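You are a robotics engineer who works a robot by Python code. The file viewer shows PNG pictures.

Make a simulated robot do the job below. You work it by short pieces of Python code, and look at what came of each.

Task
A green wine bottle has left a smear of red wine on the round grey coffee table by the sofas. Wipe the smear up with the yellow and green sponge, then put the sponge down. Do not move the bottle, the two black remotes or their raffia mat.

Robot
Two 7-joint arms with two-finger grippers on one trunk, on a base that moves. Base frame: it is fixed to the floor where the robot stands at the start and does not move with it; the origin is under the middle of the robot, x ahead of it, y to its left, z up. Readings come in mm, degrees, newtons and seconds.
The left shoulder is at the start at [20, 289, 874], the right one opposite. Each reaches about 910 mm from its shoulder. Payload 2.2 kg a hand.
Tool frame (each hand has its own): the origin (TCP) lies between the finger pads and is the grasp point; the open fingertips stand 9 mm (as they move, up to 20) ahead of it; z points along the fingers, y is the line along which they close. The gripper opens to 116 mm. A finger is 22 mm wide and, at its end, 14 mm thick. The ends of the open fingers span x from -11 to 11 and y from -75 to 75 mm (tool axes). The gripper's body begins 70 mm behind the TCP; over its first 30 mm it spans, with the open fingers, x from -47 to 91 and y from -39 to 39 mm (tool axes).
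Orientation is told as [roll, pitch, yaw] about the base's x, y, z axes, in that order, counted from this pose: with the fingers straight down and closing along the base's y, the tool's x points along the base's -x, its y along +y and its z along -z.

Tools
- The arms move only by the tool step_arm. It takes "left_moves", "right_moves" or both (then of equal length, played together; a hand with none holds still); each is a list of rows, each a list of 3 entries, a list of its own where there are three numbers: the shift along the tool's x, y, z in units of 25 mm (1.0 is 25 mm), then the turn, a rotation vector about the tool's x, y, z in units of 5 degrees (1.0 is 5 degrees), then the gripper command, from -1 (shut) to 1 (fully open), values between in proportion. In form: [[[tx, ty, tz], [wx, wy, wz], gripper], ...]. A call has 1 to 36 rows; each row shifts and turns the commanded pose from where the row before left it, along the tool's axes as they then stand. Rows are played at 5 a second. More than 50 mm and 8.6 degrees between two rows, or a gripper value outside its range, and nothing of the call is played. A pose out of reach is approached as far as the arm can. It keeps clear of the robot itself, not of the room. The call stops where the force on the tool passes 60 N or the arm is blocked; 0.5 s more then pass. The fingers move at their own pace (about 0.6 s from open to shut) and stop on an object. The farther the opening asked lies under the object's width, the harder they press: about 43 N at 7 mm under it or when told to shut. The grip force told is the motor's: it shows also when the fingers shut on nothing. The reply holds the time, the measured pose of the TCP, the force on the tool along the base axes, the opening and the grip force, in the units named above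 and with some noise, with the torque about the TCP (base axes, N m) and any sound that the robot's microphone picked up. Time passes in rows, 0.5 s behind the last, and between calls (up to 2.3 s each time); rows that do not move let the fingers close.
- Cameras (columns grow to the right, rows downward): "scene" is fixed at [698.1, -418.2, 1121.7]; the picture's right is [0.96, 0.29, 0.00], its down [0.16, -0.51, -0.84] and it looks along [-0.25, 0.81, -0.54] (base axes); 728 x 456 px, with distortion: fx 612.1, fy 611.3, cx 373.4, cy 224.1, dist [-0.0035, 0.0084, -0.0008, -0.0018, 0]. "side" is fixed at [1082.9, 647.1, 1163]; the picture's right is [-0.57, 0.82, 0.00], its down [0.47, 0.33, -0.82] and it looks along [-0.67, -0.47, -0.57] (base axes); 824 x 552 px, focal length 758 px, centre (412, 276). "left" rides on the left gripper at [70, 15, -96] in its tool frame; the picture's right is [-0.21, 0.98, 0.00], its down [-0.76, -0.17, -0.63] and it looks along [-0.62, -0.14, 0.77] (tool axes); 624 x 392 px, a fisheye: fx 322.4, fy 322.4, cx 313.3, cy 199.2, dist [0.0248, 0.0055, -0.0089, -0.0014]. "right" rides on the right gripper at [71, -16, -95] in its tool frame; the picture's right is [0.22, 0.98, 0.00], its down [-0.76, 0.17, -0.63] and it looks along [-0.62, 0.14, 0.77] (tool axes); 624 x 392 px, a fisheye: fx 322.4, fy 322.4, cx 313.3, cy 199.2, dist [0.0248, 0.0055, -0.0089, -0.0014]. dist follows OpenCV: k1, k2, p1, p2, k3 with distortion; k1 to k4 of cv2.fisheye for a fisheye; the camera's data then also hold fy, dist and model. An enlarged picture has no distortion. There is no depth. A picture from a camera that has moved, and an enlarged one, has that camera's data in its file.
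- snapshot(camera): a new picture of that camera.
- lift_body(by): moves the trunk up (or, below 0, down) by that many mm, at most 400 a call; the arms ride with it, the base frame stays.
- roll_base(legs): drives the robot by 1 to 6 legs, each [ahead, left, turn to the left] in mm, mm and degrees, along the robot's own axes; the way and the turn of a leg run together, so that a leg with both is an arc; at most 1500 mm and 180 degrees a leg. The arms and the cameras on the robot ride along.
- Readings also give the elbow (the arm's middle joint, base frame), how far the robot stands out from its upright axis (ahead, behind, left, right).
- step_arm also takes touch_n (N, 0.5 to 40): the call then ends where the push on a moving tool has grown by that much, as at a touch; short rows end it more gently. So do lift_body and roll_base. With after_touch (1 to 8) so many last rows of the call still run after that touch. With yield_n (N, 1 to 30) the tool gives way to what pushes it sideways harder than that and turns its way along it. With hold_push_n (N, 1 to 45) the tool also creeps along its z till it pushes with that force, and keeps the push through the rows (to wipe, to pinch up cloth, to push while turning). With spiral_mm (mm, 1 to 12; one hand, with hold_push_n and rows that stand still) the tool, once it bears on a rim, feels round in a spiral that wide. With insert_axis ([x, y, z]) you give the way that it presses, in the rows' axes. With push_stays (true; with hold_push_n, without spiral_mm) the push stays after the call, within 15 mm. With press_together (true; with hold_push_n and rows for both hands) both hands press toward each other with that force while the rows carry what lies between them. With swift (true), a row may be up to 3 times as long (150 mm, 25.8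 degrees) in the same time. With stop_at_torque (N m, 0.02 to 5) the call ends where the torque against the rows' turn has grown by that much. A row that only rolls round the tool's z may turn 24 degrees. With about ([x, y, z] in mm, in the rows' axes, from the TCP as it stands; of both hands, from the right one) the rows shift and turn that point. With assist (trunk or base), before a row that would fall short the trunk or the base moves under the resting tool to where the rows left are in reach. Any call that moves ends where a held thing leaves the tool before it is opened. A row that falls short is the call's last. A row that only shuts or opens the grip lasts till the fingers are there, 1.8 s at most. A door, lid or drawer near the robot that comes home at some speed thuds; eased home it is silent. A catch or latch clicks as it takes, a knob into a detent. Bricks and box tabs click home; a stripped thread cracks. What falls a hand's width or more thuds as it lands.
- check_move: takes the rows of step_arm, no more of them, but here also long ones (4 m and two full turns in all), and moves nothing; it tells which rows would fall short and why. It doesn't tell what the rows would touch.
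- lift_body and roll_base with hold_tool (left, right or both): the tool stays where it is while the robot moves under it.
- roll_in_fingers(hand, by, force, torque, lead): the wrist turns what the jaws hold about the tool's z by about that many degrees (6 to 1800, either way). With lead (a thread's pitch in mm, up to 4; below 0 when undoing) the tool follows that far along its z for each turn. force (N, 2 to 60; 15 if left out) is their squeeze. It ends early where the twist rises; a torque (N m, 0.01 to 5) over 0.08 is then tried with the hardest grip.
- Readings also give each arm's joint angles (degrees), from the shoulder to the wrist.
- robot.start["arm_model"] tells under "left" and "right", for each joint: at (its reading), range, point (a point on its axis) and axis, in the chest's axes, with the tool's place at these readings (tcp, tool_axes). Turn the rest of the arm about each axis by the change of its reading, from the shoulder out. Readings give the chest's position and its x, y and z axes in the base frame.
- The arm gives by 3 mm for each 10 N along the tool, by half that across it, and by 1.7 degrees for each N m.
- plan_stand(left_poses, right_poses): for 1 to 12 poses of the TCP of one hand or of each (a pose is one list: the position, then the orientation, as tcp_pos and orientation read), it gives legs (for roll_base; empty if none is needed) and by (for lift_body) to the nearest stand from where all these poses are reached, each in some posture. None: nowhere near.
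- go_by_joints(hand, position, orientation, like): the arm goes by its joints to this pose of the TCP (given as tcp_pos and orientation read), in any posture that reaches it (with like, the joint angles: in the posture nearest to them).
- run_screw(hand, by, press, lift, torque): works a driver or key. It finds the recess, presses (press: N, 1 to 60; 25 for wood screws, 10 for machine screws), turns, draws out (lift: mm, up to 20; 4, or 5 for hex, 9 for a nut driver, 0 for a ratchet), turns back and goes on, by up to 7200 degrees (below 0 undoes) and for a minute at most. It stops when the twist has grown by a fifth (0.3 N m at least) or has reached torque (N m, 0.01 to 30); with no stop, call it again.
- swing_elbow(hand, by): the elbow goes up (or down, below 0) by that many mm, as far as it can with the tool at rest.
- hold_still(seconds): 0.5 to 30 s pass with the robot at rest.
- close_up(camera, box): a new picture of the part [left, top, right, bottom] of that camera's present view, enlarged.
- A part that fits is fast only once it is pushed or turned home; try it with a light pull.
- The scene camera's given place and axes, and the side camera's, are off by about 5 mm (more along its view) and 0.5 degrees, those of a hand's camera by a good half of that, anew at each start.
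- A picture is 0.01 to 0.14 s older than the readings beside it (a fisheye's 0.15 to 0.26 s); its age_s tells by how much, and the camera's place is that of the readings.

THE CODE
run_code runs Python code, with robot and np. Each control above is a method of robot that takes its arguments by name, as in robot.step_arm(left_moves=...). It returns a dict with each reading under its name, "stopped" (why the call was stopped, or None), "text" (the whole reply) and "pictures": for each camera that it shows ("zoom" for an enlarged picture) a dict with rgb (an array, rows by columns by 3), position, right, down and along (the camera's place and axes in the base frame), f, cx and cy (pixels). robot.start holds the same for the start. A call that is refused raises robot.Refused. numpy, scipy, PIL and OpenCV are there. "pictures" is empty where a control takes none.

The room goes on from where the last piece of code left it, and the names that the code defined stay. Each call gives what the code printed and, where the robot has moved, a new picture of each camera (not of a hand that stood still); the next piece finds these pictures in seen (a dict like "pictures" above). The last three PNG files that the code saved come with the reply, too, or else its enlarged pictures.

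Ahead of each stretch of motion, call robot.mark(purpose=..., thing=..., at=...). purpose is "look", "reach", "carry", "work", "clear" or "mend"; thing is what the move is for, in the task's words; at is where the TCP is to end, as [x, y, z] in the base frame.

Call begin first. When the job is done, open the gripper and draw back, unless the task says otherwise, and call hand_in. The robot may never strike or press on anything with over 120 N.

Request:
begin()

```text
The code runs in /workdir/runs/start0.
time: 0.0
left_tcp_pos: [409.4, 327.3, 738.6]
left_orientation: [-0.1, 0.1, 0.0]
left_force: [-0.8, 0.3, -0.4]
left_wrist_torque: [0.02, 0.06, 0.0]
left_gripper_width: 114.3
left_gripper_force: 0.1
left_joint angles: [158.6, 2.5, -4.9, 122.0, -1.0, -36.3, -4.6]
left_elbow: [184.4, 308.8, 1200.3]
right_tcp_pos: [395.3, -61.6, 800.8]
right_orientation: [-0.1, 0.1, 0.0]
right_force: [-1.3, 0.0, 0.3]
right_wrist_torque: [0.01, 0.03, 0.02]
right_gripper_width: 114.3
right_gripper_force: 0.0
right_joint angles: [155.5, -1.0, 37.9, 109.5, -18.1, -51.5, 47.1]
right_elbow: [192.0, -262.3, 1194.9]
trunk travel left (down, up): [-17.0, 473.0]
robot x, y, heading: [0.7, 1.7, -0.1]
stands out: [458.0, 275.0, 402.0, 355.0]
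chest position: [1.9, 1.0, 874.4]
chest axes: [[1.0, 0.0, -0.0032], [0.0, 1.0, -0.0012], [0.0032, 0.0012, 1.0]]
at 0 s; pictures: scene, right, left, side
```

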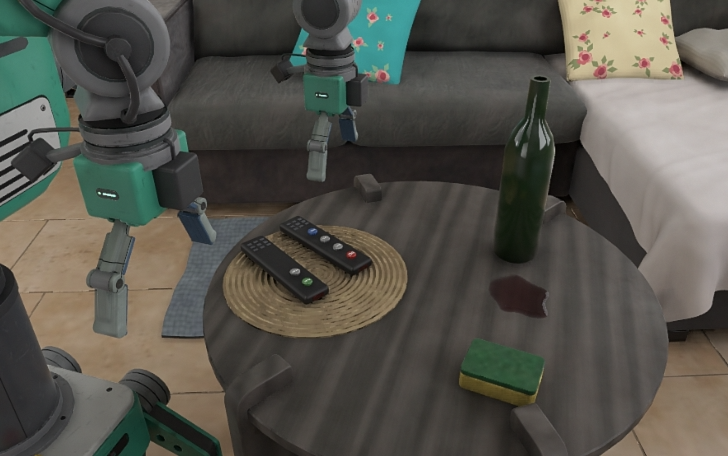

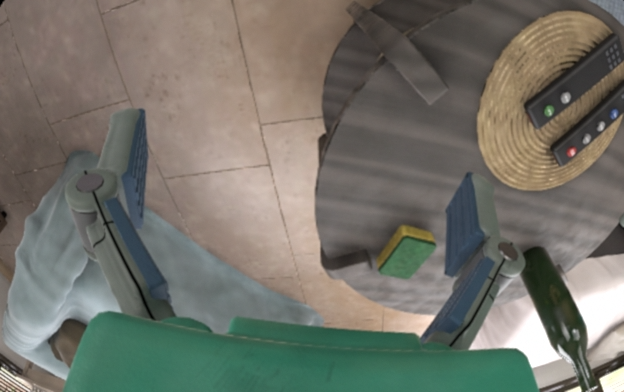

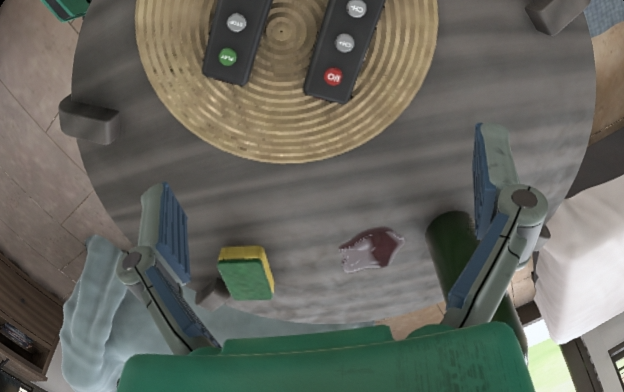

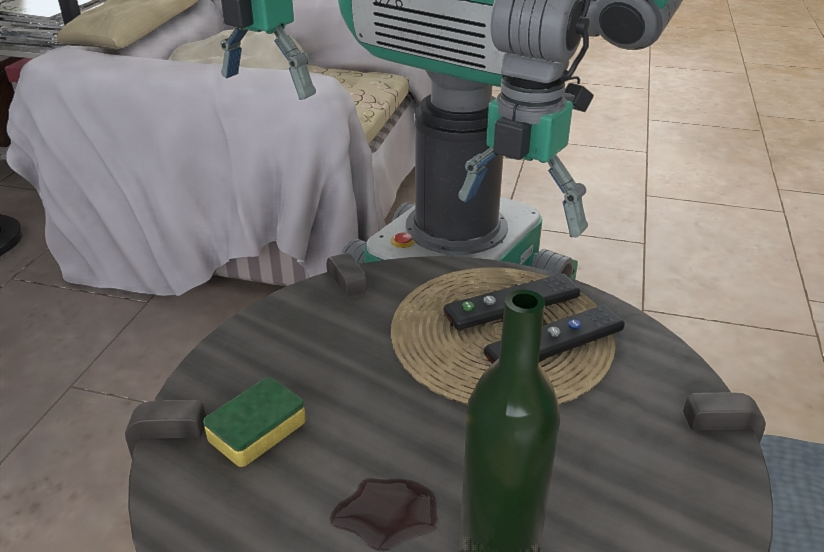

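```python
import numpy as np, json
from PIL import Image
print(robot.start.keys())
for k,v in robot.start['pictures'].items():
    print(k,{a:(b if a!='rgb' else b.shape) for a,b in v.items()})
print(robot.start['arm_model'])
z1=robot.close_up(camera='scene',box=[440,250,600,420])
z2=robot.close_up(camera='side',box=[180,360,330,480])
z3=robot.close_up(camera='side',box=[310,442,470,552])
for z in (z1,z2,z3):
    print(z['text'])
    print({a:(b if a!='rgb' else b.shape) for a,b in z['pictures']['zoom'].items()})
```

```text
dict_keys(['stopped', 'text', 'time', 'left_tcp_pos', 'left_orientation', 'left_force', 'left_wrist_torque', 'left_gripper_width', 'left_gripper_force', 'left_joint angles', 'left_elbow', 'right_tcp_pos', 'right_orientation', 'right_force', 'right_wrist_torque', 'right_gripper_width', 'right_gripper_force', 'right_joint angles', 'right_elbow', 'trunk travel left (down, up)', 'robot x, y, heading', 'stands out', 'chest position', 'chest axes', 'pictures', 'arm_model'])
scene {'position': array([ 698.1, -418.2, 1121.7]), 'right': array([0.9561, 0.2931, 0.    ]), 'down': array([ 0.1578, -0.5149, -0.8426]), 'along': array([-0.247 ,  0.8056, -0.5386]), 'f': 612.1, 'cx': 373.4, 'cy': 224.1, 'fy': 611.3, 'dist': array([-0.0035,  0.0084, -0.0008, -0.0018,  0.    ]), 'model': 'radial', 'age_s': 0.019, 'rgb': (456, 728, 3)}
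right {'position': array([322.3, -77.5, 895.4]), 'right': array([-2.153e-01,  9.765e-01, -8.000e-04]), 'down': array([0.7574, 0.1676, 0.6311]), 'along': array([ 0.6164,  0.1353, -0.7757]), 'f': 322.4, 'cx': 313.3, 'cy': 199.2, 'fy': 322.4, 'dist': array([ 0.0248,  0.0055, -0.0089, -0.0014]), 'model': 'fisheye', 'age_s': 0.228, 'rgb': (392, 624, 3)}
left {'position': array([337.2, 342.3, 834.9]), 'right': array([ 2.143e-01,  9.768e-01, -9.000e-04]), 'down': array([ 0.7575, -0.1657,  0.6315]), 'along': array([ 0.6167, -0.136 , -0.7754]), 'f': 322.4, 'cx': 313.3, 'cy': 199.2, 'fy': 322.4, 'dist': array([ 0.0248,  0.0055, -0.0089, -0.0014]), 'model': 'fisheye', 'age_s': 0.243, 'rgb': (392, 624, 3)}
side {'position': array([1082.9,  647.1, 1163. ]), 'right': array([-0.573 ,  0.8195,  0.    ]), 'down': array([ 0.4687,  0.3277, -0.8203]), 'along': array([-0.6723, -0.4701, -0.5719]), 'f': 758.3, 'cx': 412.0, 'cy': 276.0, 'age_s': 0.013, 'rgb': (552, 824, 3)}
{'left': {'at': [158.56, 2.55, -4.86, 122.0, -1.0, -36.31, -4.65], 'range': [[-66.0, 170.0], [-23.0, 147.0], [-147.0, 147.0], [2.0, 144.0], [-164.0, 164.0], [-115.0, 115.0], [-172.0, 172.0]], 'point': [[17.2, 214.6, 1.3], [17.2, 287.5, 1.4], [56.7, 292.3, 103.1], [178.0, 306.0, 329.0], [266.9, 313.8, 261.3], [402.7, 325.1, 78.0], [403.0, 325.1, 23.0]], 'axis': [[0.0, -1.0, -0.0012], [-0.932, -0.0004, 0.3625], [-0.3621, -0.0434, -0.9311], [-0.095, 0.9954, -0.0094], [-0.5946, -0.0491, 0.8025], [0.0811, -0.9967, -0.001], [-0.0054, -0.0014, 1.0]], 'slides': [False, False, False, False, False, False, False], 'tcp': [403.8, 325.4, -129.6], 'tool_axes': [[-1.0, -0.0001, -0.0054], [-0.0001, 1.0, 0.0014], [0.0054, 0.0014, -1.0]]}, 'right': {'at': [155.5, -1.02, 37.95, 109.45, -18.13, -51.52, 47.09], 'range': [[-66.0, 170.0], [-23.0,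 147.0], [-147.0, 147.0], [2.0, 144.0], [-164.0, 164.0], [-115.0, 115.0], [-172.0, 172.0]], 'point': [[17.2, -216.7, 0.8], [17.2, -289.6, 0.7], [62.1, -287.8, 100.3], [189.3, -264.3, 322.0], [266.6, -195.6, 278.9], [389.1, -64.4, 137.6], [389.4, -64.3, 82.6]], 'axis': [[0.0, -1.0, -0.0012], [0.9113, 0.0005, -0.4117], [0.4116, 0.0167, 0.9112], [-0.5662, 0.7882, 0.2413], [0.5363, 0.5746, -0.6183], [0.7329, -0.6803, 0.0035], [0.006, 0.0013, -1.0]], 'slides': [False, False, False, False, False, False, False], 'tcp': [390.3, -64.1, -70.0], 'tool_axes': [[-1.0, -0.0007, -0.006], [-0.0007, 1.0, 0.0013], [0.006, 0.0013, -1.0]]}}
2.66 times; it has an f, cx and cy of its own
{'position': array([ 698.1, -418.2, 1121.7]), 'right': array([0.9561, 0.2931, 0.    ]), 'down': array([ 0.1578, -0.5149, -0.8426]), 'along': array([-0.247 ,  0.8056, -0.5386]), 'f': 1625.4, 'cx': -26.4, 'cy': -69.0, 'age_s': 0.019, 'rgb': (453, 728, 3)}
4.60 times; it has an f, cx and cy of its own
{'position': array([1082.9,  647.1, 1163. ]), 'right': array([-0.573 ,  0.8195,  0.    ]), 'down': array([ 0.4687,  0.3277, -0.8203]), 'along': array([-0.6723, -0.4701, -0.5719]), 'f': 3488.2, 'cx': 1134.2, 'cy': -386.4, 'age_s': 0.013, 'rgb': (552, 824, 3)}
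5.02 times; it has an f, cx and cy of its own
{'position': array([1082.9,  647.1, 1163. ]), 'right': array([-0.573 ,  0.8195,  0.    ]), 'down': array([ 0.4687,  0.3277, -0.8203]), 'along': array([-0.6723, -0.4701, -0.5719]), 'f': 3805.3, 'cx': 522.4, 'cy': -833.0, 'age_s': 0.013, 'rgb': (552, 824, 3)}
at 0 s; pictures: 002_zoom.png, 003_zoom.png, 004_zoom.png
```

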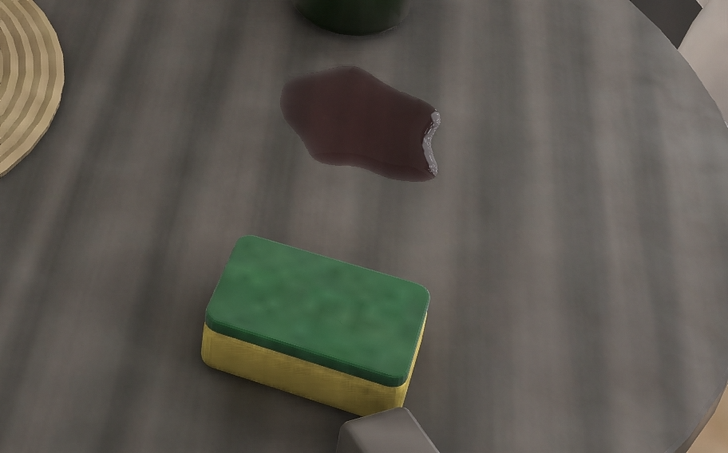

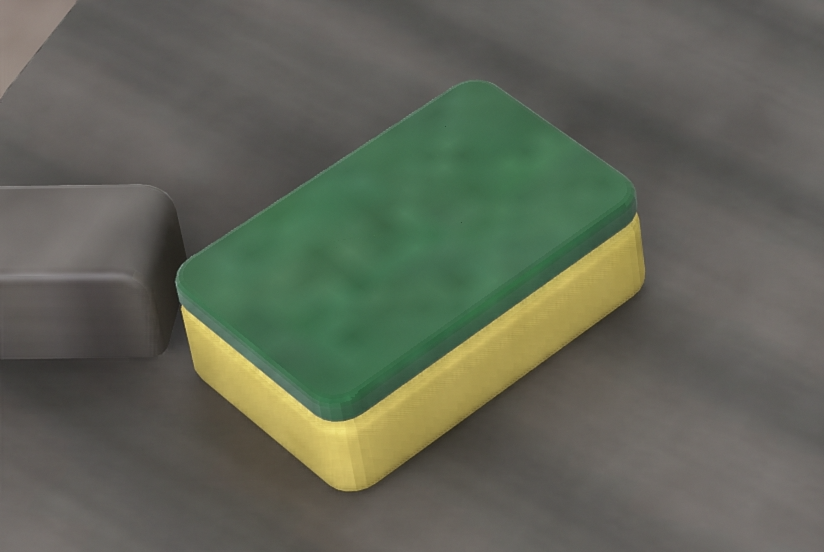

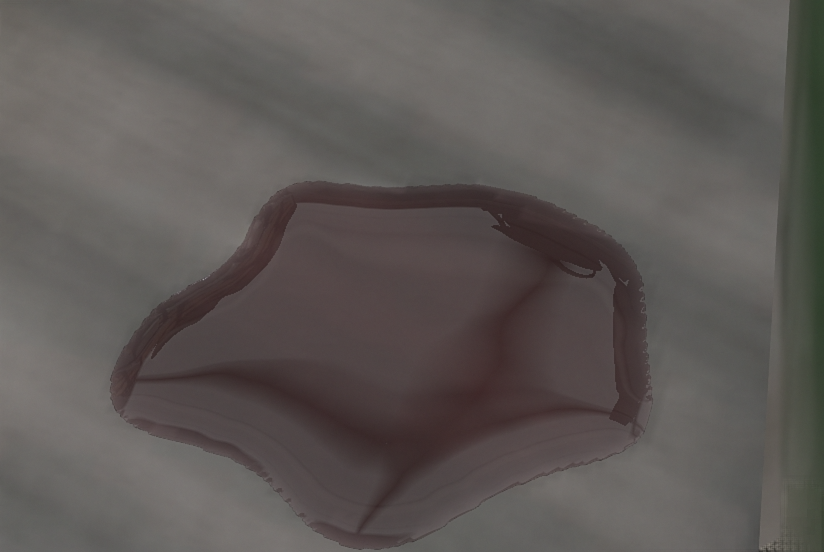

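```python
import cv2
from scipy.spatial.transform import Rotation as Rot
def ray(c,uv):
    u,v=uv
    fy=c.get('fy',c['f'])
    if 'dist' in c:
        K=np.array([[c['f'],0,c['cx']],[0,fy,c['cy']],[0,0,1.]])
        p=np.array([[[u,v]]],float)
        if c['model']=='fisheye': x,y=cv2.fisheye.undistortPoints(p,K,np.array(c['dist'],float))[0,0]
        else: x,y=cv2.undistortPoints(p,K,np.array(c['dist'],float))[0,0]
    else: x=(u-c['cx'])/c['f'];y=(v-c['cy'])/fy
    d=x*np.array(c['right'])+y*np.array(c['down'])+np.array(c['along'])
    return np.array(c['position'],float),d/np.linalg.norm(d)
def tri(*obs):
    A=np.zeros((3,3));b=np.zeros(3);rs=[ray(c,uv) for c,uv in obs]
    for o,d in rs:
        M=np.eye(3)-np.outer(d,d);A+=M;b+=M@o
    p=np.linalg.solve(A,b)
    return p.round(1),[round(float(np.linalg.norm(np.cross(p-o,d))),1) for o,d in rs]
def onz(c,uv,z):
    o,d=ray(c,uv);return (o+d*(z-o[2])/d[2]).round(1)
def proj(c,P):
    P=np.atleast_2d(np.array(P,float))-c['position']
    q=np.stack([P@c['right'],P@c['down'],P@c['along']],1)
    fy=c.get('fy',c['f']);K=np.array([[c['f'],0,c['cx']],[0,fy,c['cy']],[0,0,1.]])
    if c.get('model')=='fisheye': return cv2.fisheye.projectPoints(q[None],np.zeros(3),np.zeros(3),K,np.array(c['dist'],float))[0][0]
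    return cv2.projectPoints(q,np.zeros(3),np.zeros(3),K,np.array(c.get('dist',np.zeros(5)),float))[0][:,0]
Z1,Z2,Z3=[z['pictures']['zoom'] for z in (z1,z2,z3)]
P0=robot.start['pictures']
for a,b in [((202,318),(475,72)),((243,231),(644,189)),((433,286),(338,408)),((405,384),(168,274))]:
    print(tri((Z1,a),(Z2,b)))
print('smear',tri((Z1,(434,180)),(Z3,(112,400))),tri((Z1,(438,111)),(Z3,(360,546))),tri((Z1,(318,161)),(Z3,(296,186))),tri((Z1,(350,66)),(Z3,(645,435))))
print('bottle top',tri((P0['scene'],(540,78)),(P0['side'],(525,299))))
z4=robot.close_up(camera='scene',box=[440,60,620,290])
z5=robot.close_up(camera='left',box=[180,190,500,330])
z6=robot.close_up(camera='right',box=[310,200,470,310])
```

```text
(array([639.8, 131.9, 561.2]), [1.5, 1.5])
(array([648.2, 195.6, 561.9]), [2.2, 2.2])
(array([740.7, 184.9, 561.4]), [2.4, 2.4])
(array([733. , 120.3, 560.1]), [2.2, 2.2])
smear (array([738.3, 303.8, 528. ]), [2.9, 2.9]) (array([736.9, 364.8, 528.7]), [2.6, 2.6]) (array([675.4, 301.2, 528.4]), [3.2, 3.2]) (array([683.7, 395.2, 527.4]), [2.5, 2.5])
bottle top (array([674.8, 459.7, 831. ]), [3.5, 3.5])
at 0 s; pictures: 005_zoom.png, 006_zoom.png, 007_zoom.png
```

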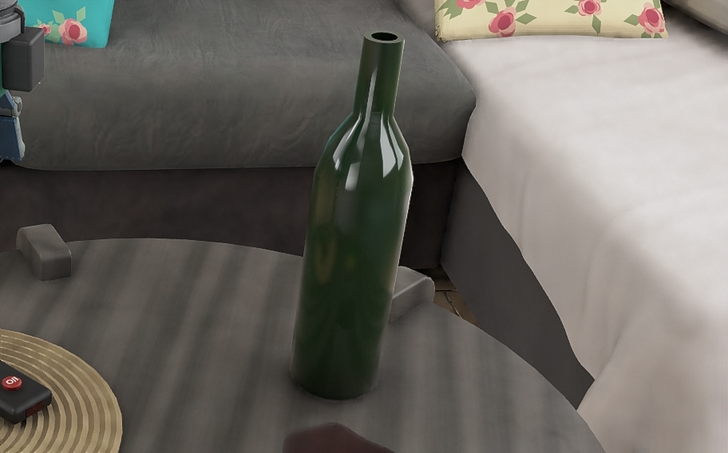

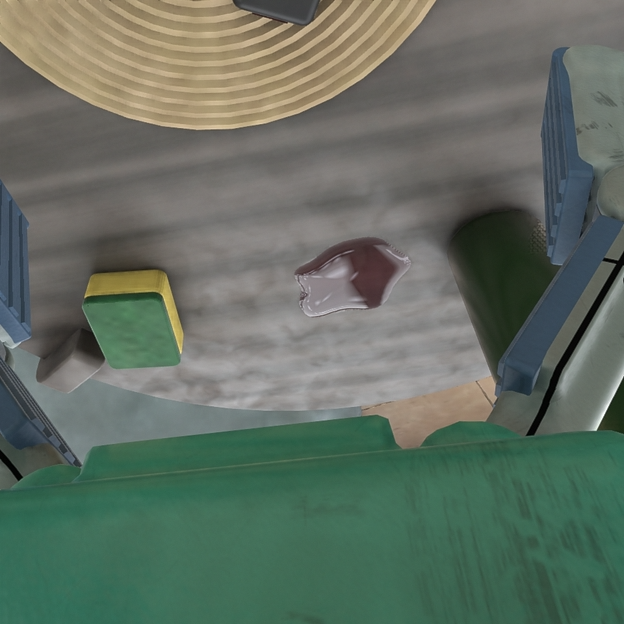

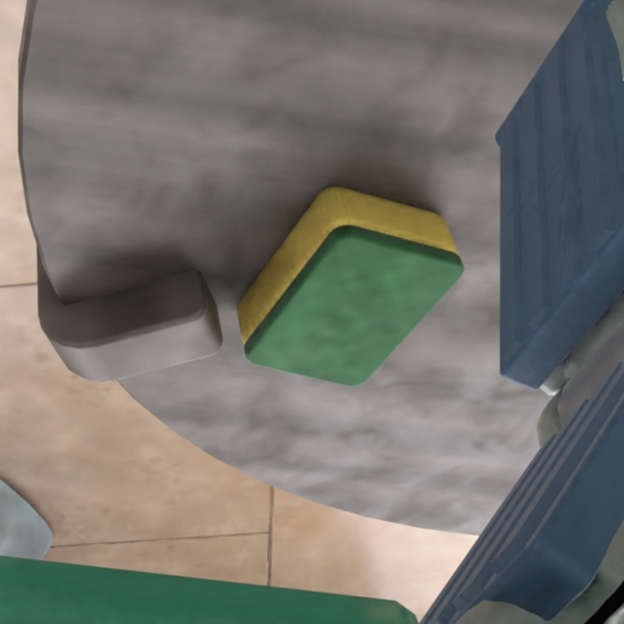

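```python
Z4,Z5,Z6=[z['pictures']['zoom'] for z in (z4,z5,z6)]
def topview(c,z,xr=(560,860),yr=(30,540),s=2):
    xs=np.arange(xr[0],xr[1],1/s);ys=np.arange(yr[1],yr[0],-1/s)
    X,Y=np.meshgrid(xs,ys)
    uv=proj(c,np.stack([X.ravel(),Y.ravel(),np.full(X.size,z)],1)).astype(np.float32)
    im=cv2.remap(c['rgb'],uv[:,0].reshape(X.shape),uv[:,1].reshape(X.shape),cv2.INTER_CUBIC)
    im=np.ascontiguousarray(im)
    for x in range(int(np.ceil(xr[0]/50)*50),xr[1],50):
        u=int((x-xr[0])*s);cv2.line(im,(u,0),(u,im.shape[0]),(0,200,255),1);cv2.putText(im,str(x),(u+2,12),0,0.4,(255,255,0),1)
    for y in range(int(np.ceil(yr[0]/50)*50),yr[1],50):
        v=int((yr[1]-y)*s);cv2.line(im,(0,v),(im.shape[1],v),(0,200,255),1);cv2.putText(im,str(y),(2,v-2),0,0.4,(255,255,0),1)
    return im
Image.fromarray(np.hstack([topview(P0['scene'],528),topview(P0['side'],528),topview(Z5,528)])).save('top.png')
print('sponge from hand cams')
for a,b,c_,d in [((202,318),(475,72),(82,301),(338,227)),((243,231),(644,189),(163,297),(468,263)),((433,286),(338,408),(183,367),(358,388)),((405,384),(168,274),(107,369),(243,362))]:
    print(tri((Z1,a),(Z2,b),(Z5,c_),(Z6,d)),tri((Z5,c_),(Z6,d)))
print('leg top end', tri((Z1,(405,406)),(Z2,(155,280))), tri((Z1,(340,424)),(Z2,(165,183))), onz(Z2,(160,357),528), onz(Z6,(200,268),528))
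print('bottle base',[onz(Z4,p,528) for p in [(291,372),(335,399),(378,383)]])
print('mat',[onz(P0['scene'],p,530) for p in [(408,275),(395,305),(360,328)]])
```

```text
sponge from hand cams
(array([638.6, 135.5, 557.5]), [2.3, 5.2, 3.8, 4.5]) (array([639.3, 138. , 554.5]), [2.9, 2.9])
(array([646.7, 199.9, 558.4]), [3.4, 5.6, 4.0, 4.7]) (array([646.9, 203.1, 555.9]), [2.9, 2.9])
(array([740.4, 188.6, 559.2]), [3.3, 4.4, 3.5, 3.7]) (array([741.1, 191.1, 557.3]), [2.6, 2.6])
(array([732. , 123.2, 558.6]), [3.7, 3.0, 0.3, 4.2]) (array([727.8, 125.3, 560.5]), [1.1, 1.1])
leg top end (array([733.5, 113.8, 553.9]), [3.2, 3.2]) (array([708.6,  92.5, 555.6]), [1.3, 1.3]) [732.2 112.1 528. ] [700.6  99.  528. ]
bottle base [array([642.8, 454.5, 528. ]), array([683.1, 425.8, 528. ]), array([715.6, 459.8, 528. ])]
mat [array([523.4, 339.2, 530. ]), array([523.1, 262.3, 530. ]), array([488.9, 199.3, 530. ])]
at 0 s; pictures: top.png
```

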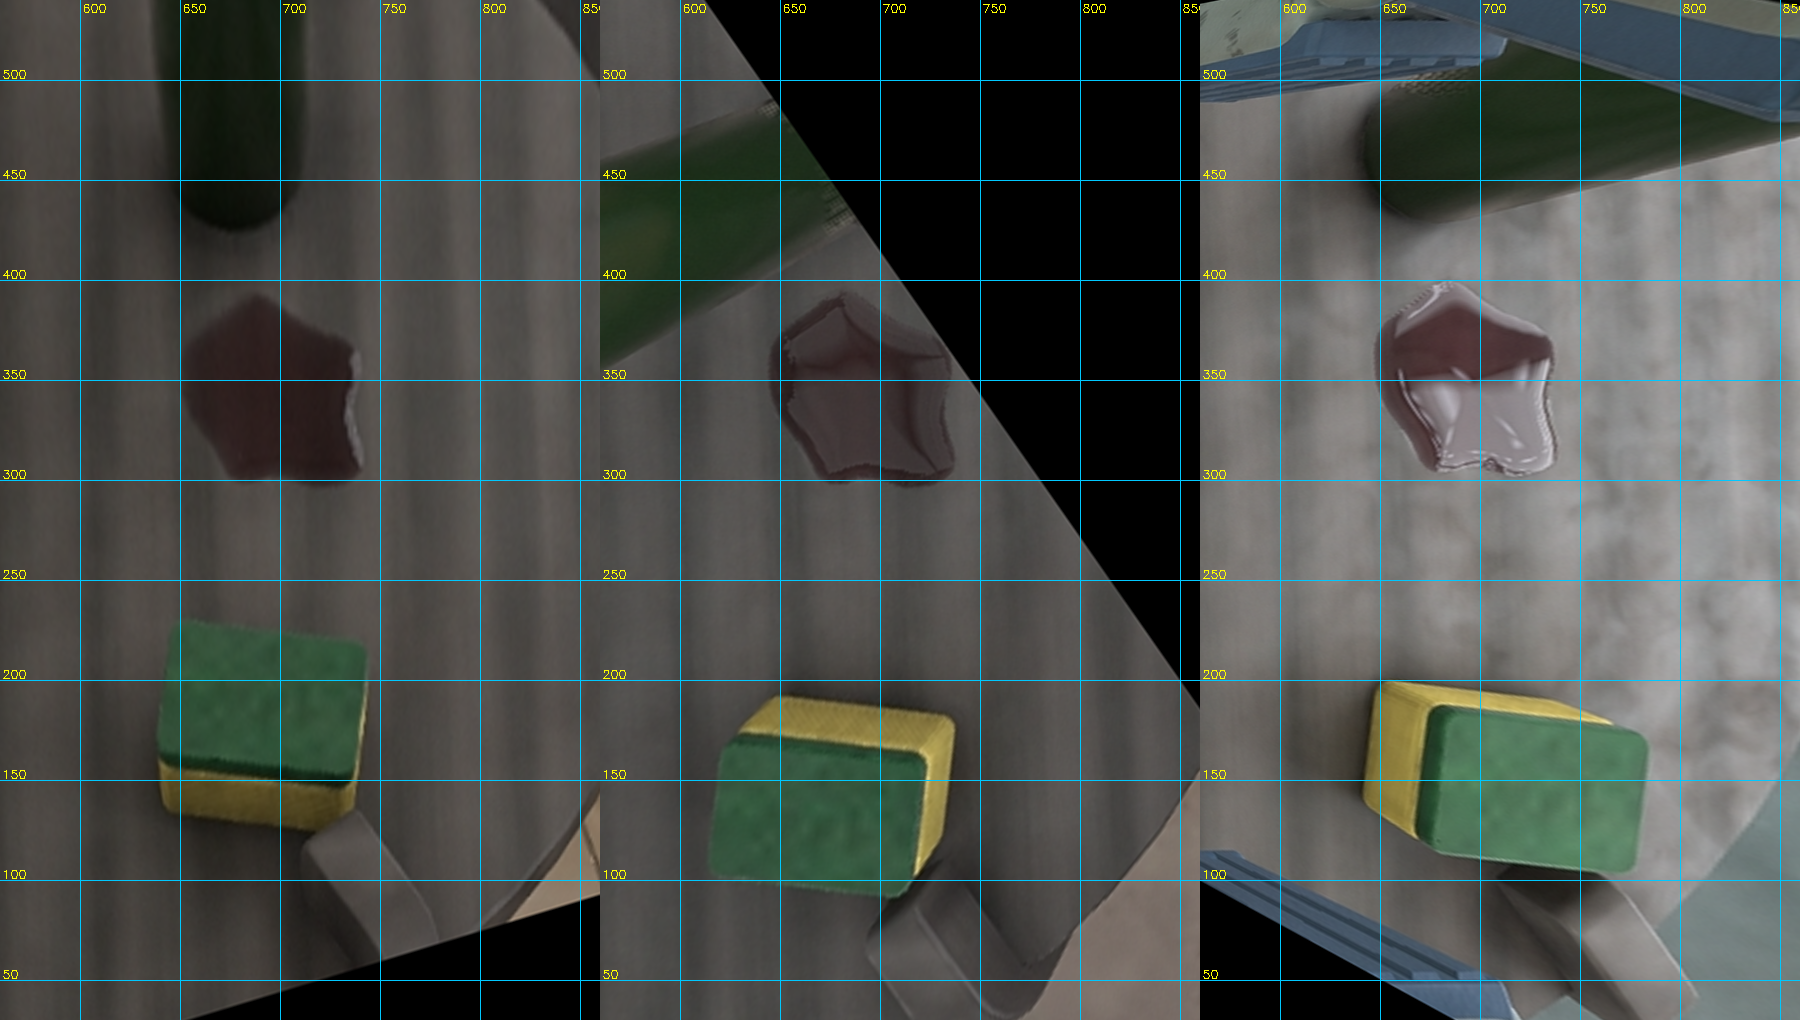

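```python
def planeview(c,o,a,b,ar=(-150,150),br=(-30,330),s=2):
    A,B=np.meshgrid(np.arange(ar[0],ar[1],1/s),np.arange(br[1],br[0],-1/s))
    P=np.array(o)+A.ravel()[:,None]*np.array(a)+B.ravel()[:,None]*np.array(b)
    uv=proj(c,P).astype(np.float32)
    im=np.ascontiguousarray(cv2.remap(c['rgb'],uv[:,0].reshape(A.shape),uv[:,1].reshape(A.shape),cv2.INTER_CUBIC))
    for x in range(int(np.ceil(ar[0]/50)*50),ar[1],50):
        u=int((x-ar[0])*s);cv2.line(im,(u,0),(u,im.shape[0]),(0,200,255),1);cv2.putText(im,str(x),(u+2,12),0,0.4,(255,255,0),1)
    for y in range(int(np.ceil(br[0]/50)*50),br[1],50):
        v=int((br[1]-y)*s);cv2.line(im,(0,v),(im.shape[1],v),(0,200,255),1);cv2.putText(im,str(y),(2,v-2),0,0.4,(255,255,0),1)
    return im
S=robot.start
Image.fromarray(np.hstack([planeview(P0['scene'],S['right_tcp_pos'],[1,0,0],[0,0,1]),planeview(P0['scene'],S['left_tcp_pos'],[1,0,0],[0,0,1]),planeview(P0['side'],S['left_tcp_pos'],[0,1,0],[0,0,1])])).save('g.png')
a=robot.close_up(camera='side',box=[420,0,660,250])['pictures']['zoom']
Image.fromarray(a['rgb']).save('g2.png')
```

```text
at 0 s; pictures: g.png, g2.png
```

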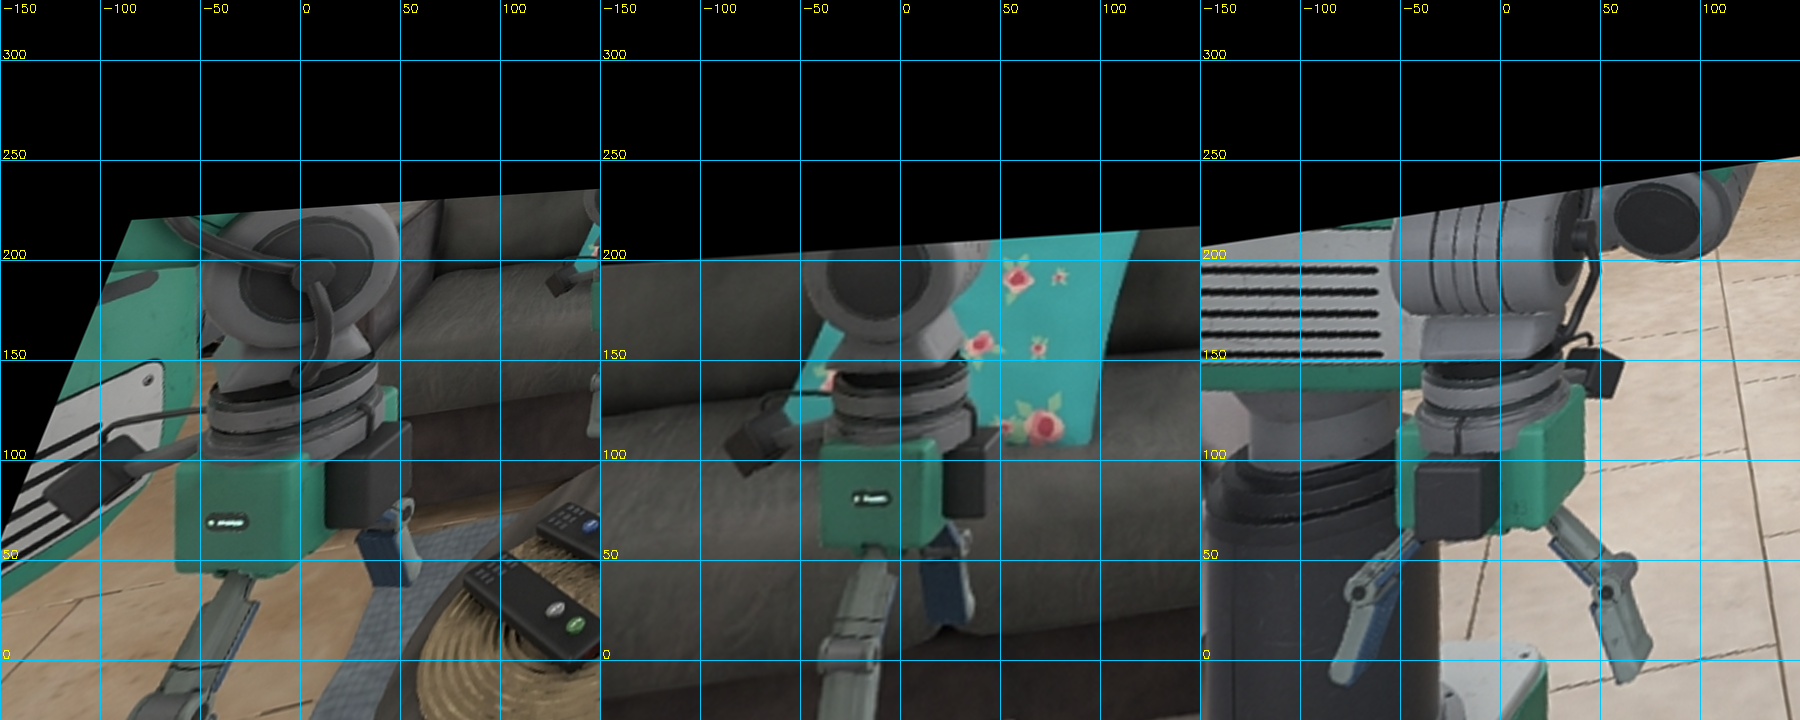

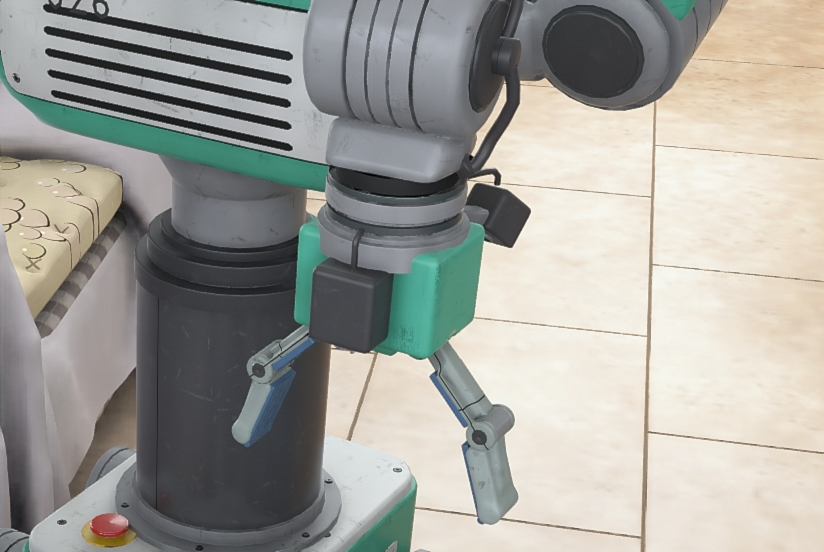

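```python
from scipy.spatial.transform import Slerp
R0=np.diag([-1.,1,-1])
def Rof(o): return Rot.from_euler('xyz',o,degrees=True).as_matrix()@R0
def rows_from(p,R,poses):
    rows=[];p=np.array(p,float)
    for q,Q,g in poses:
        t=R.T@(np.array(q)-p)/25;w=Rot.from_matrix(R.T@Q).as_rotvec(degrees=True)/5
        rows.append([t.tolist(),w.tolist(),float(g)]);p=np.array(q,float);R=Q
    return rows
def ease(n):
    t=np.arange(1,n+1)/n;return t*t*(3-2*t)
def line(p,R,q,Q,n,g0,g1=None,ctrl=None):
    g1=g0 if g1 is None else g1
    sl=Slerp([0,1],Rot.from_matrix([R,Q]));p=np.array(p,float);q=np.array(q,float);out=[]
    for s in ease(n):
        pts=[p]+[np.array(c,float) for c in (ctrl or [])]+[q]
        while len(pts)>1: pts=[a*(1-s)+b*s for a,b in zip(pts,pts[1:])]
        out.append((pts[0],sl(min(s,1)).as_matrix(),g0+(g1-g0)*s))
    return out
def G(w): return w/58-1
def cur(r): return np.array(r['left_tcp_pos'],float),Rof(r['left_orientation'])
def show(r): print({k:r[k] for k in r if k.startswith('left') or k in('stopped','time','chest position')})
p,R=cur(S)
Rg=Rof([0,-20,-6.8])
grasp=np.array([686,161,556.])
pre=grasp-Rg[:,2]*65
Rw=Rof([0,-20,60])
U=np.array([.5,.866,0]);V=np.array([-.866,.5,0]);C=np.array([695,345,555.])
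poses=[(pre,Rg,.45),(grasp,Rg,.45),(grasp+[0,20,50],Rg,0)]+[(C+u*U+v*V,Rw,0) for u,v in [(0,-55),(0,12),(-13,40),(-21,35),(-21,-55)]]
print(robot.check_move(left_moves=rows_from(p,R,poses))['text'])
for q,Q,g in poses: print(q.round(), np.linalg.norm(q-Q[:,2]*208-[20,289,874]).round())
```

```text
every row is in reach
[664. 164. 617.] 588.0
[686. 161. 556.] 619.0
[686. 181. 606.] 608.0
[743. 318. 555.] 699.0
[685. 351. 555.] 641.0
[654. 354. 555.] 611.0
[654. 344. 555.] 611.0
[732. 299. 555.] 690.0
at 0 s; pictures: scene, side
```

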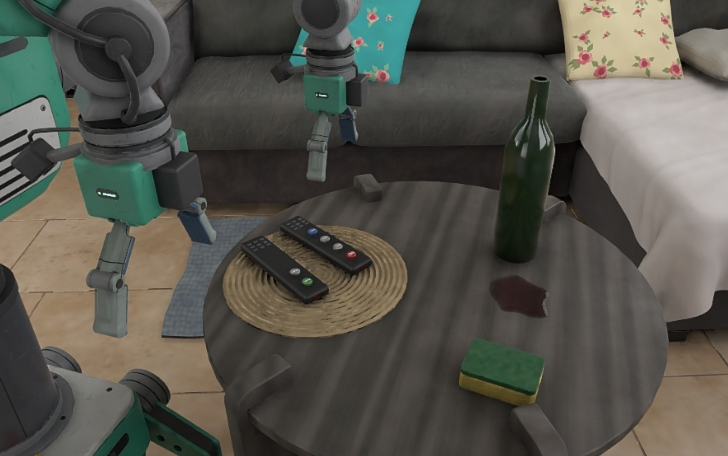

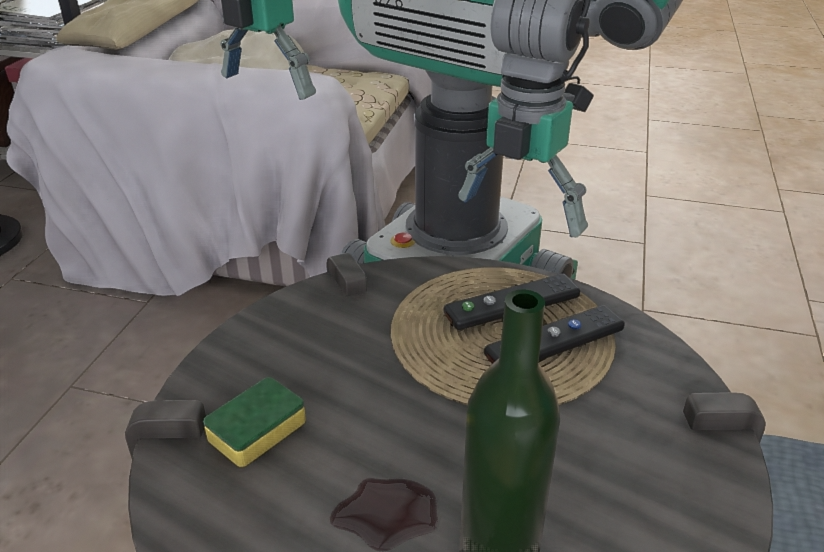

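```python
LEAN=-24
Rg=Rof([0,LEAN,-6.8])
grasp=np.array([686,161,556.])
pre=grasp-Rg[:,2]*60
robot.mark(purpose='reach',thing='yellow and green sponge',at=grasp.tolist())
r=robot.step_arm(left_moves=rows_from(p,R,line(p,R,pre,Rg,13,1,G(86),ctrl=[pre-Rg[:,2]*90])))
show(r)
```

```text
{'stopped': None, 'time': 3.6, 'left_tcp_pos': [660.8, 163.7, 613.6], 'left_orientation': [0.4, -23.9, -7.1], 'left_force': [0.1, -0.1, 0.1], 'left_wrist_torque': [0.03, 0.03, 0.02], 'left_gripper_width': 85.6, 'left_gripper_force': 0.0, 'left_joint angles': [123.1, -12.2, 3.6, 82.0, 2.9, -16.2, 3.3], 'left_elbow': [334.1, 209.9, 1041.6], "left joints allow a turn about the tool's z of": [230.0, -80.0], 'chest position': [2.9, -0.9, 874.5]}
at 4 s; pictures: scene, left, side
```

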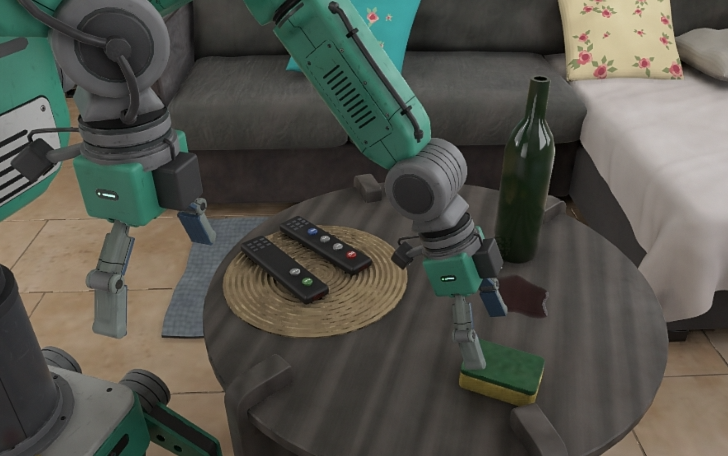

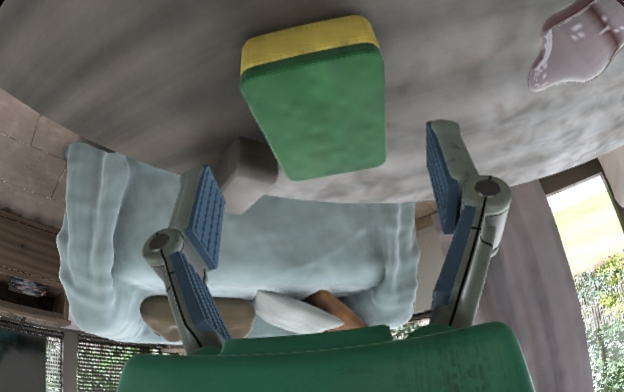

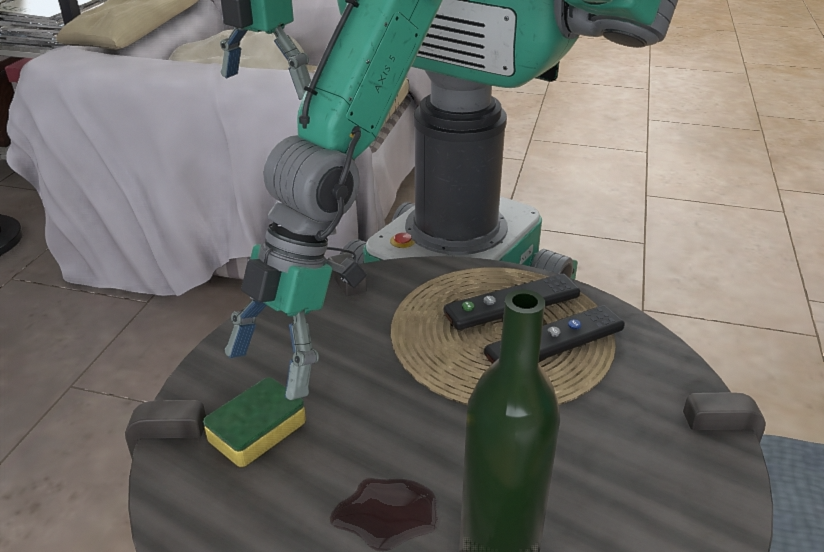

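```python
L1=seen['left']
za=robot.close_up(camera='left',box=[200,0,420,220])['pictures']['zoom']
zb=robot.close_up(camera='side',box=[170,290,370,480])['pictures']['zoom']
zc=robot.close_up(camera='scene',box=[420,270,580,420])['pictures']['zoom']
for a,b,c_,e in [((202,318),(475,72),(82,301),(238,80)),((243,231),(644,189),(163,297),(384,48)),((433,286),(338,408),(183,367),(387,166)),((405,384),(168,274),(107,369),(290,183))]:
    print(tri((Z1,a),(Z2,b),(Z5,c_),(L1,e)),onz(L1,e,560),onz(L1,e,557))
```

```text
(array([640.9, 136.2, 559.5]), [2.6, 4.7, 3.4, 2.9]) [642.9 138.1 560. ] [645.2 136.7 557. ]
(array([648.7, 200.5, 560.4]), [3.5, 5.1, 3.7, 2.6]) [650.5 203.  560. ] [652.9 203.4 557. ]
(array([741.8, 189.2, 561.3]), [4.0, 3.9, 2.8, 2.6]) [747.1 191.3 560. ] [752.2 191.3 557. ]
(array([733.9, 123.1, 560. ]), [3.1, 3.0, 2.0, 3.9]) [738.4 125.2 560. ] [743.2 123.4 557. ]
at 4 s; pictures: 013_zoom.png, 014_zoom.png, 015_zoom.png
```

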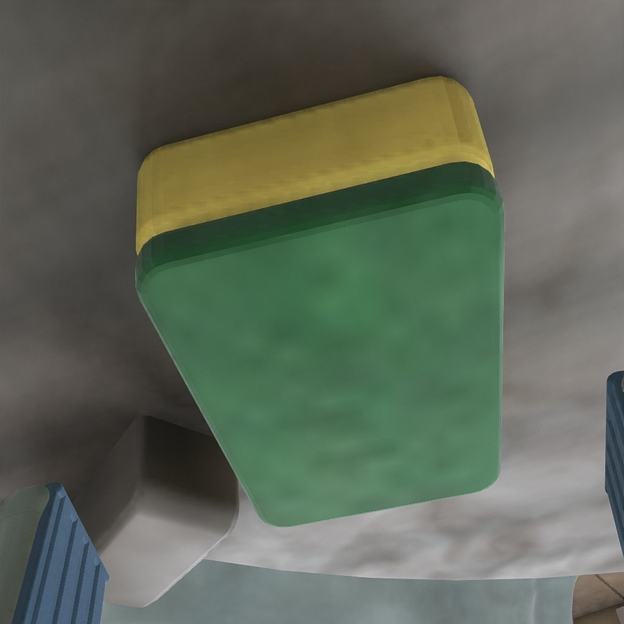

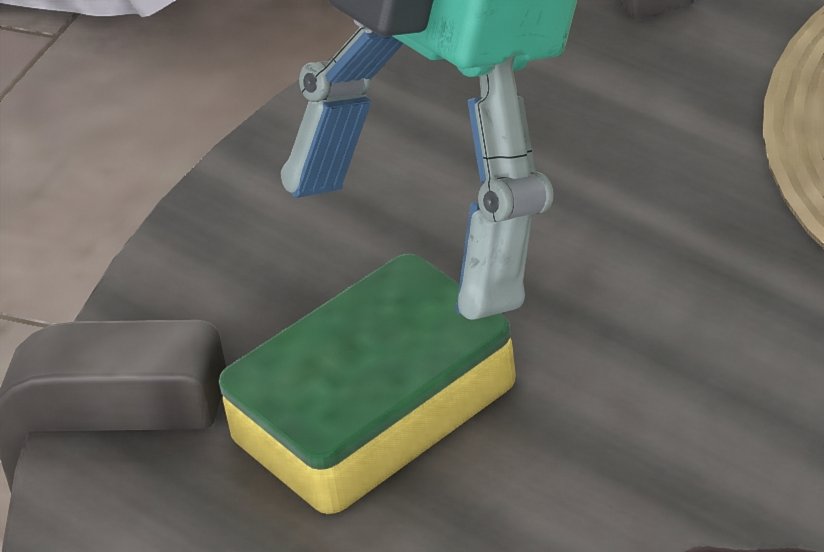

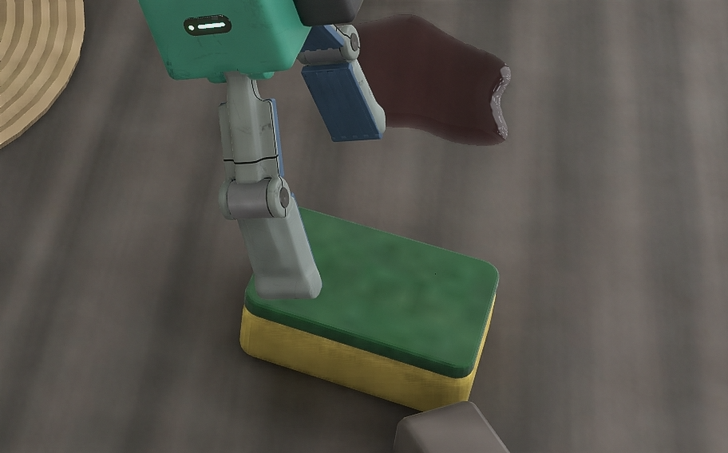

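```python
p,R=cur(r)
# +y finger pad tip, front corner ; -y finger pad tip, front corner ; hinge pins
for n,a,b in [('tip+y',(380,139),(459,314)),('tip-y',(320,276),(298,197)),('pin+y',(354,43),(490,202)),('pin-y',(285,197),(309,81))]:
    q,e=tri((zc,a),(zb,b));print(n,q,e,(R.T@(q-p)).round(1))
```

```text
tip+y [683.4 204.2 599.5] [1.9, 1.9] [-10.2  42.8  20.2]
tip-y [672.  112.  602.6] [0.4, 0.4] [-11.5 -50.   16.8]
pin+y [666.9 209.4 643.8] [2.0, 2.0] [-12.6  46.3 -27.1]
pin-y [654.6 106.8 644.7] [1.6, 1.6] [-13.4 -57.  -28.5]
at 4 s; pictures: none, as the robot has not moved
```

```python
grasp=np.array([688.5,163.8,558.5])
robot.mark(purpose='reach',thing='yellow and green sponge',at=grasp.tolist())
poses=line(p,R,grasp,Rg,6,G(86),G(82))+[(grasp,Rg,G(54))]*2
r=robot.step_arm(left_moves=rows_from(p,R,poses))
show(r)
zb=robot.close_up(camera='side',box=[170,320,340,480])['pictures']['zoom']
zc=robot.close_up(camera='scene',box=[430,290,570,420])['pictures']['zoom']
```

```text
{'stopped': None, 'time': 6.1, 'left_tcp_pos': [688.2, 163.4, 557.5], 'left_orientation': [-0.2, -24.1, -6.6], 'left_force': [0.0, 0.5, 1.3], 'left_mean force': [-0.14, -0.07, 0.96], 'left_wrist_torque': [-0.03, 0.01, -0.04], 'left_gripper_width': 53.4, 'left_gripper_force': 4.0, 'left_joint angles': [113.0, -12.0, 1.8, 71.5, 2.5, -16.8, 3.5], 'left_elbow': [358.0, 209.7, 983.8], "left joints allow a turn about the tool's z of": [220.0, -100.0], 'chest position': [3.1, -0.9, 874.5]}
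at 6 s; pictures: scene, left, side, 017_zoom.png, 018_zoom.png
```

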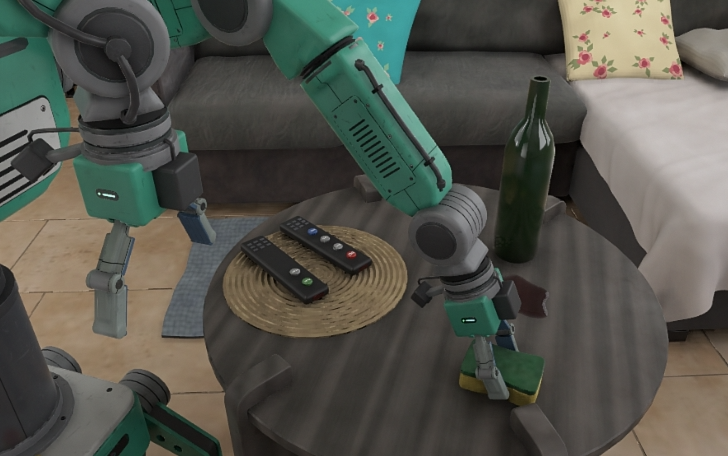

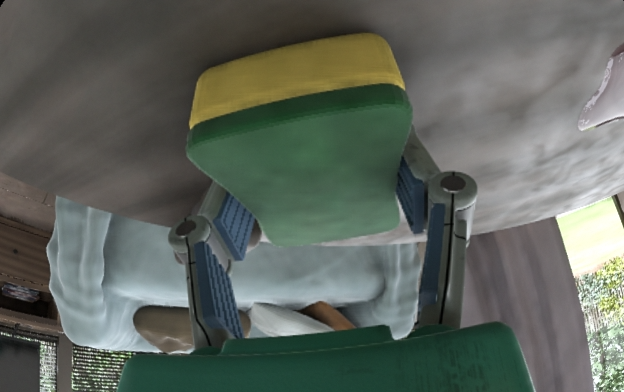

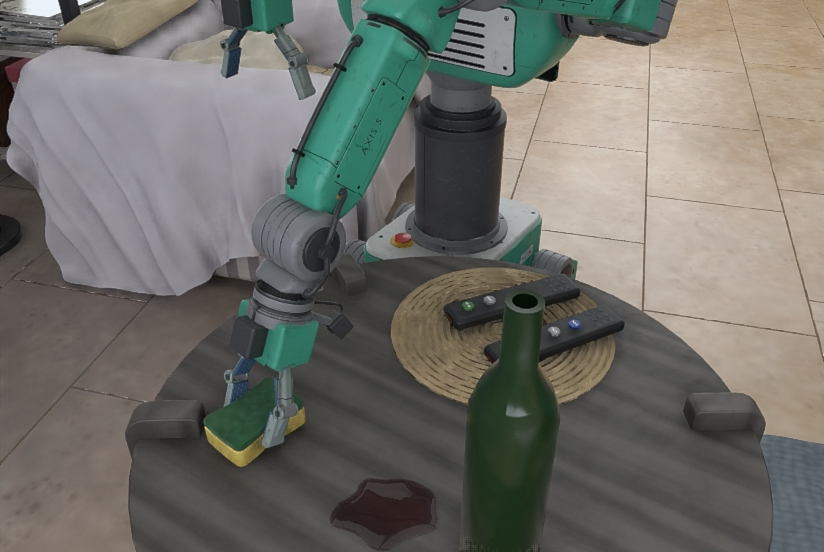

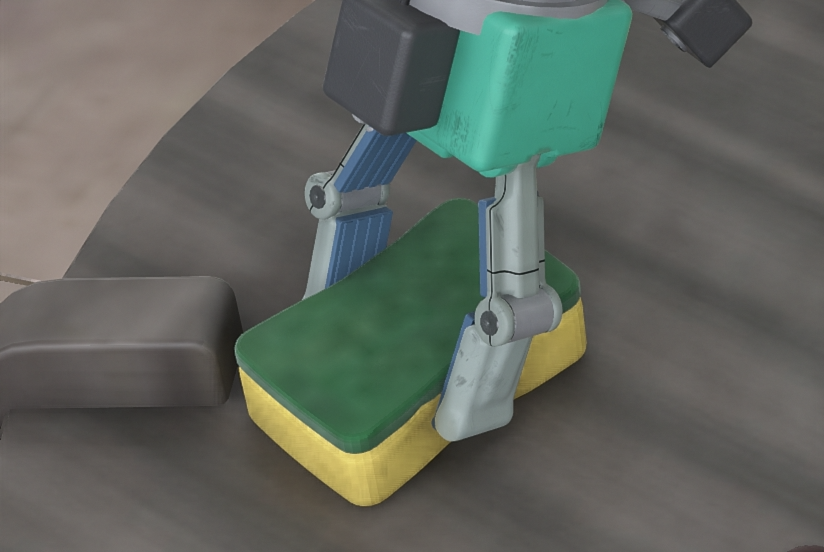

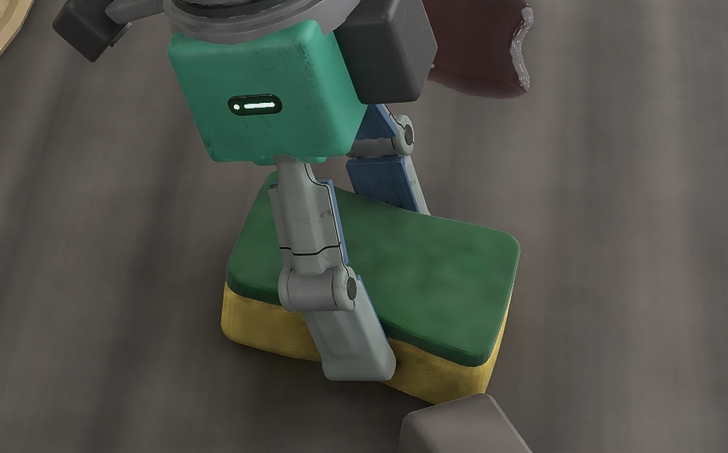

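```python
GW=G(41)
r=robot.step_arm(left_moves=[[[0,0,0],[0,0,0],GW]])
show(r)
zb=robot.close_up(camera='side',box=[170,320,340,480])['pictures']['zoom']
zc=robot.close_up(camera='scene',box=[430,290,570,420])['pictures']['zoom']
```

```text
{'stopped': None, 'time': 7.1, 'left_tcp_pos': [687.9, 163.0, 557.6], 'left_orientation': [-0.2, -24.0, -6.6], 'left_force': [0.9, -0.2, 0.5], 'left_mean force': [0.3, -0.15, 0.47], 'left_wrist_torque': [-0.01, 0.01, 0.03], 'left_gripper_width': 39.3, 'left_gripper_force': 7.5, 'left_joint angles': [113.0, -12.0, 1.9, 71.4, 2.6, -16.9, 3.5], 'left_elbow': [358.0, 209.7, 983.8], "left joints allow a turn about the tool's z of": [220.0, -100.0], 'chest position': [3.0, -0.9, 874.5]}
at 7 s; pictures: scene, left, side, 021_zoom.png, 022_zoom.png
```

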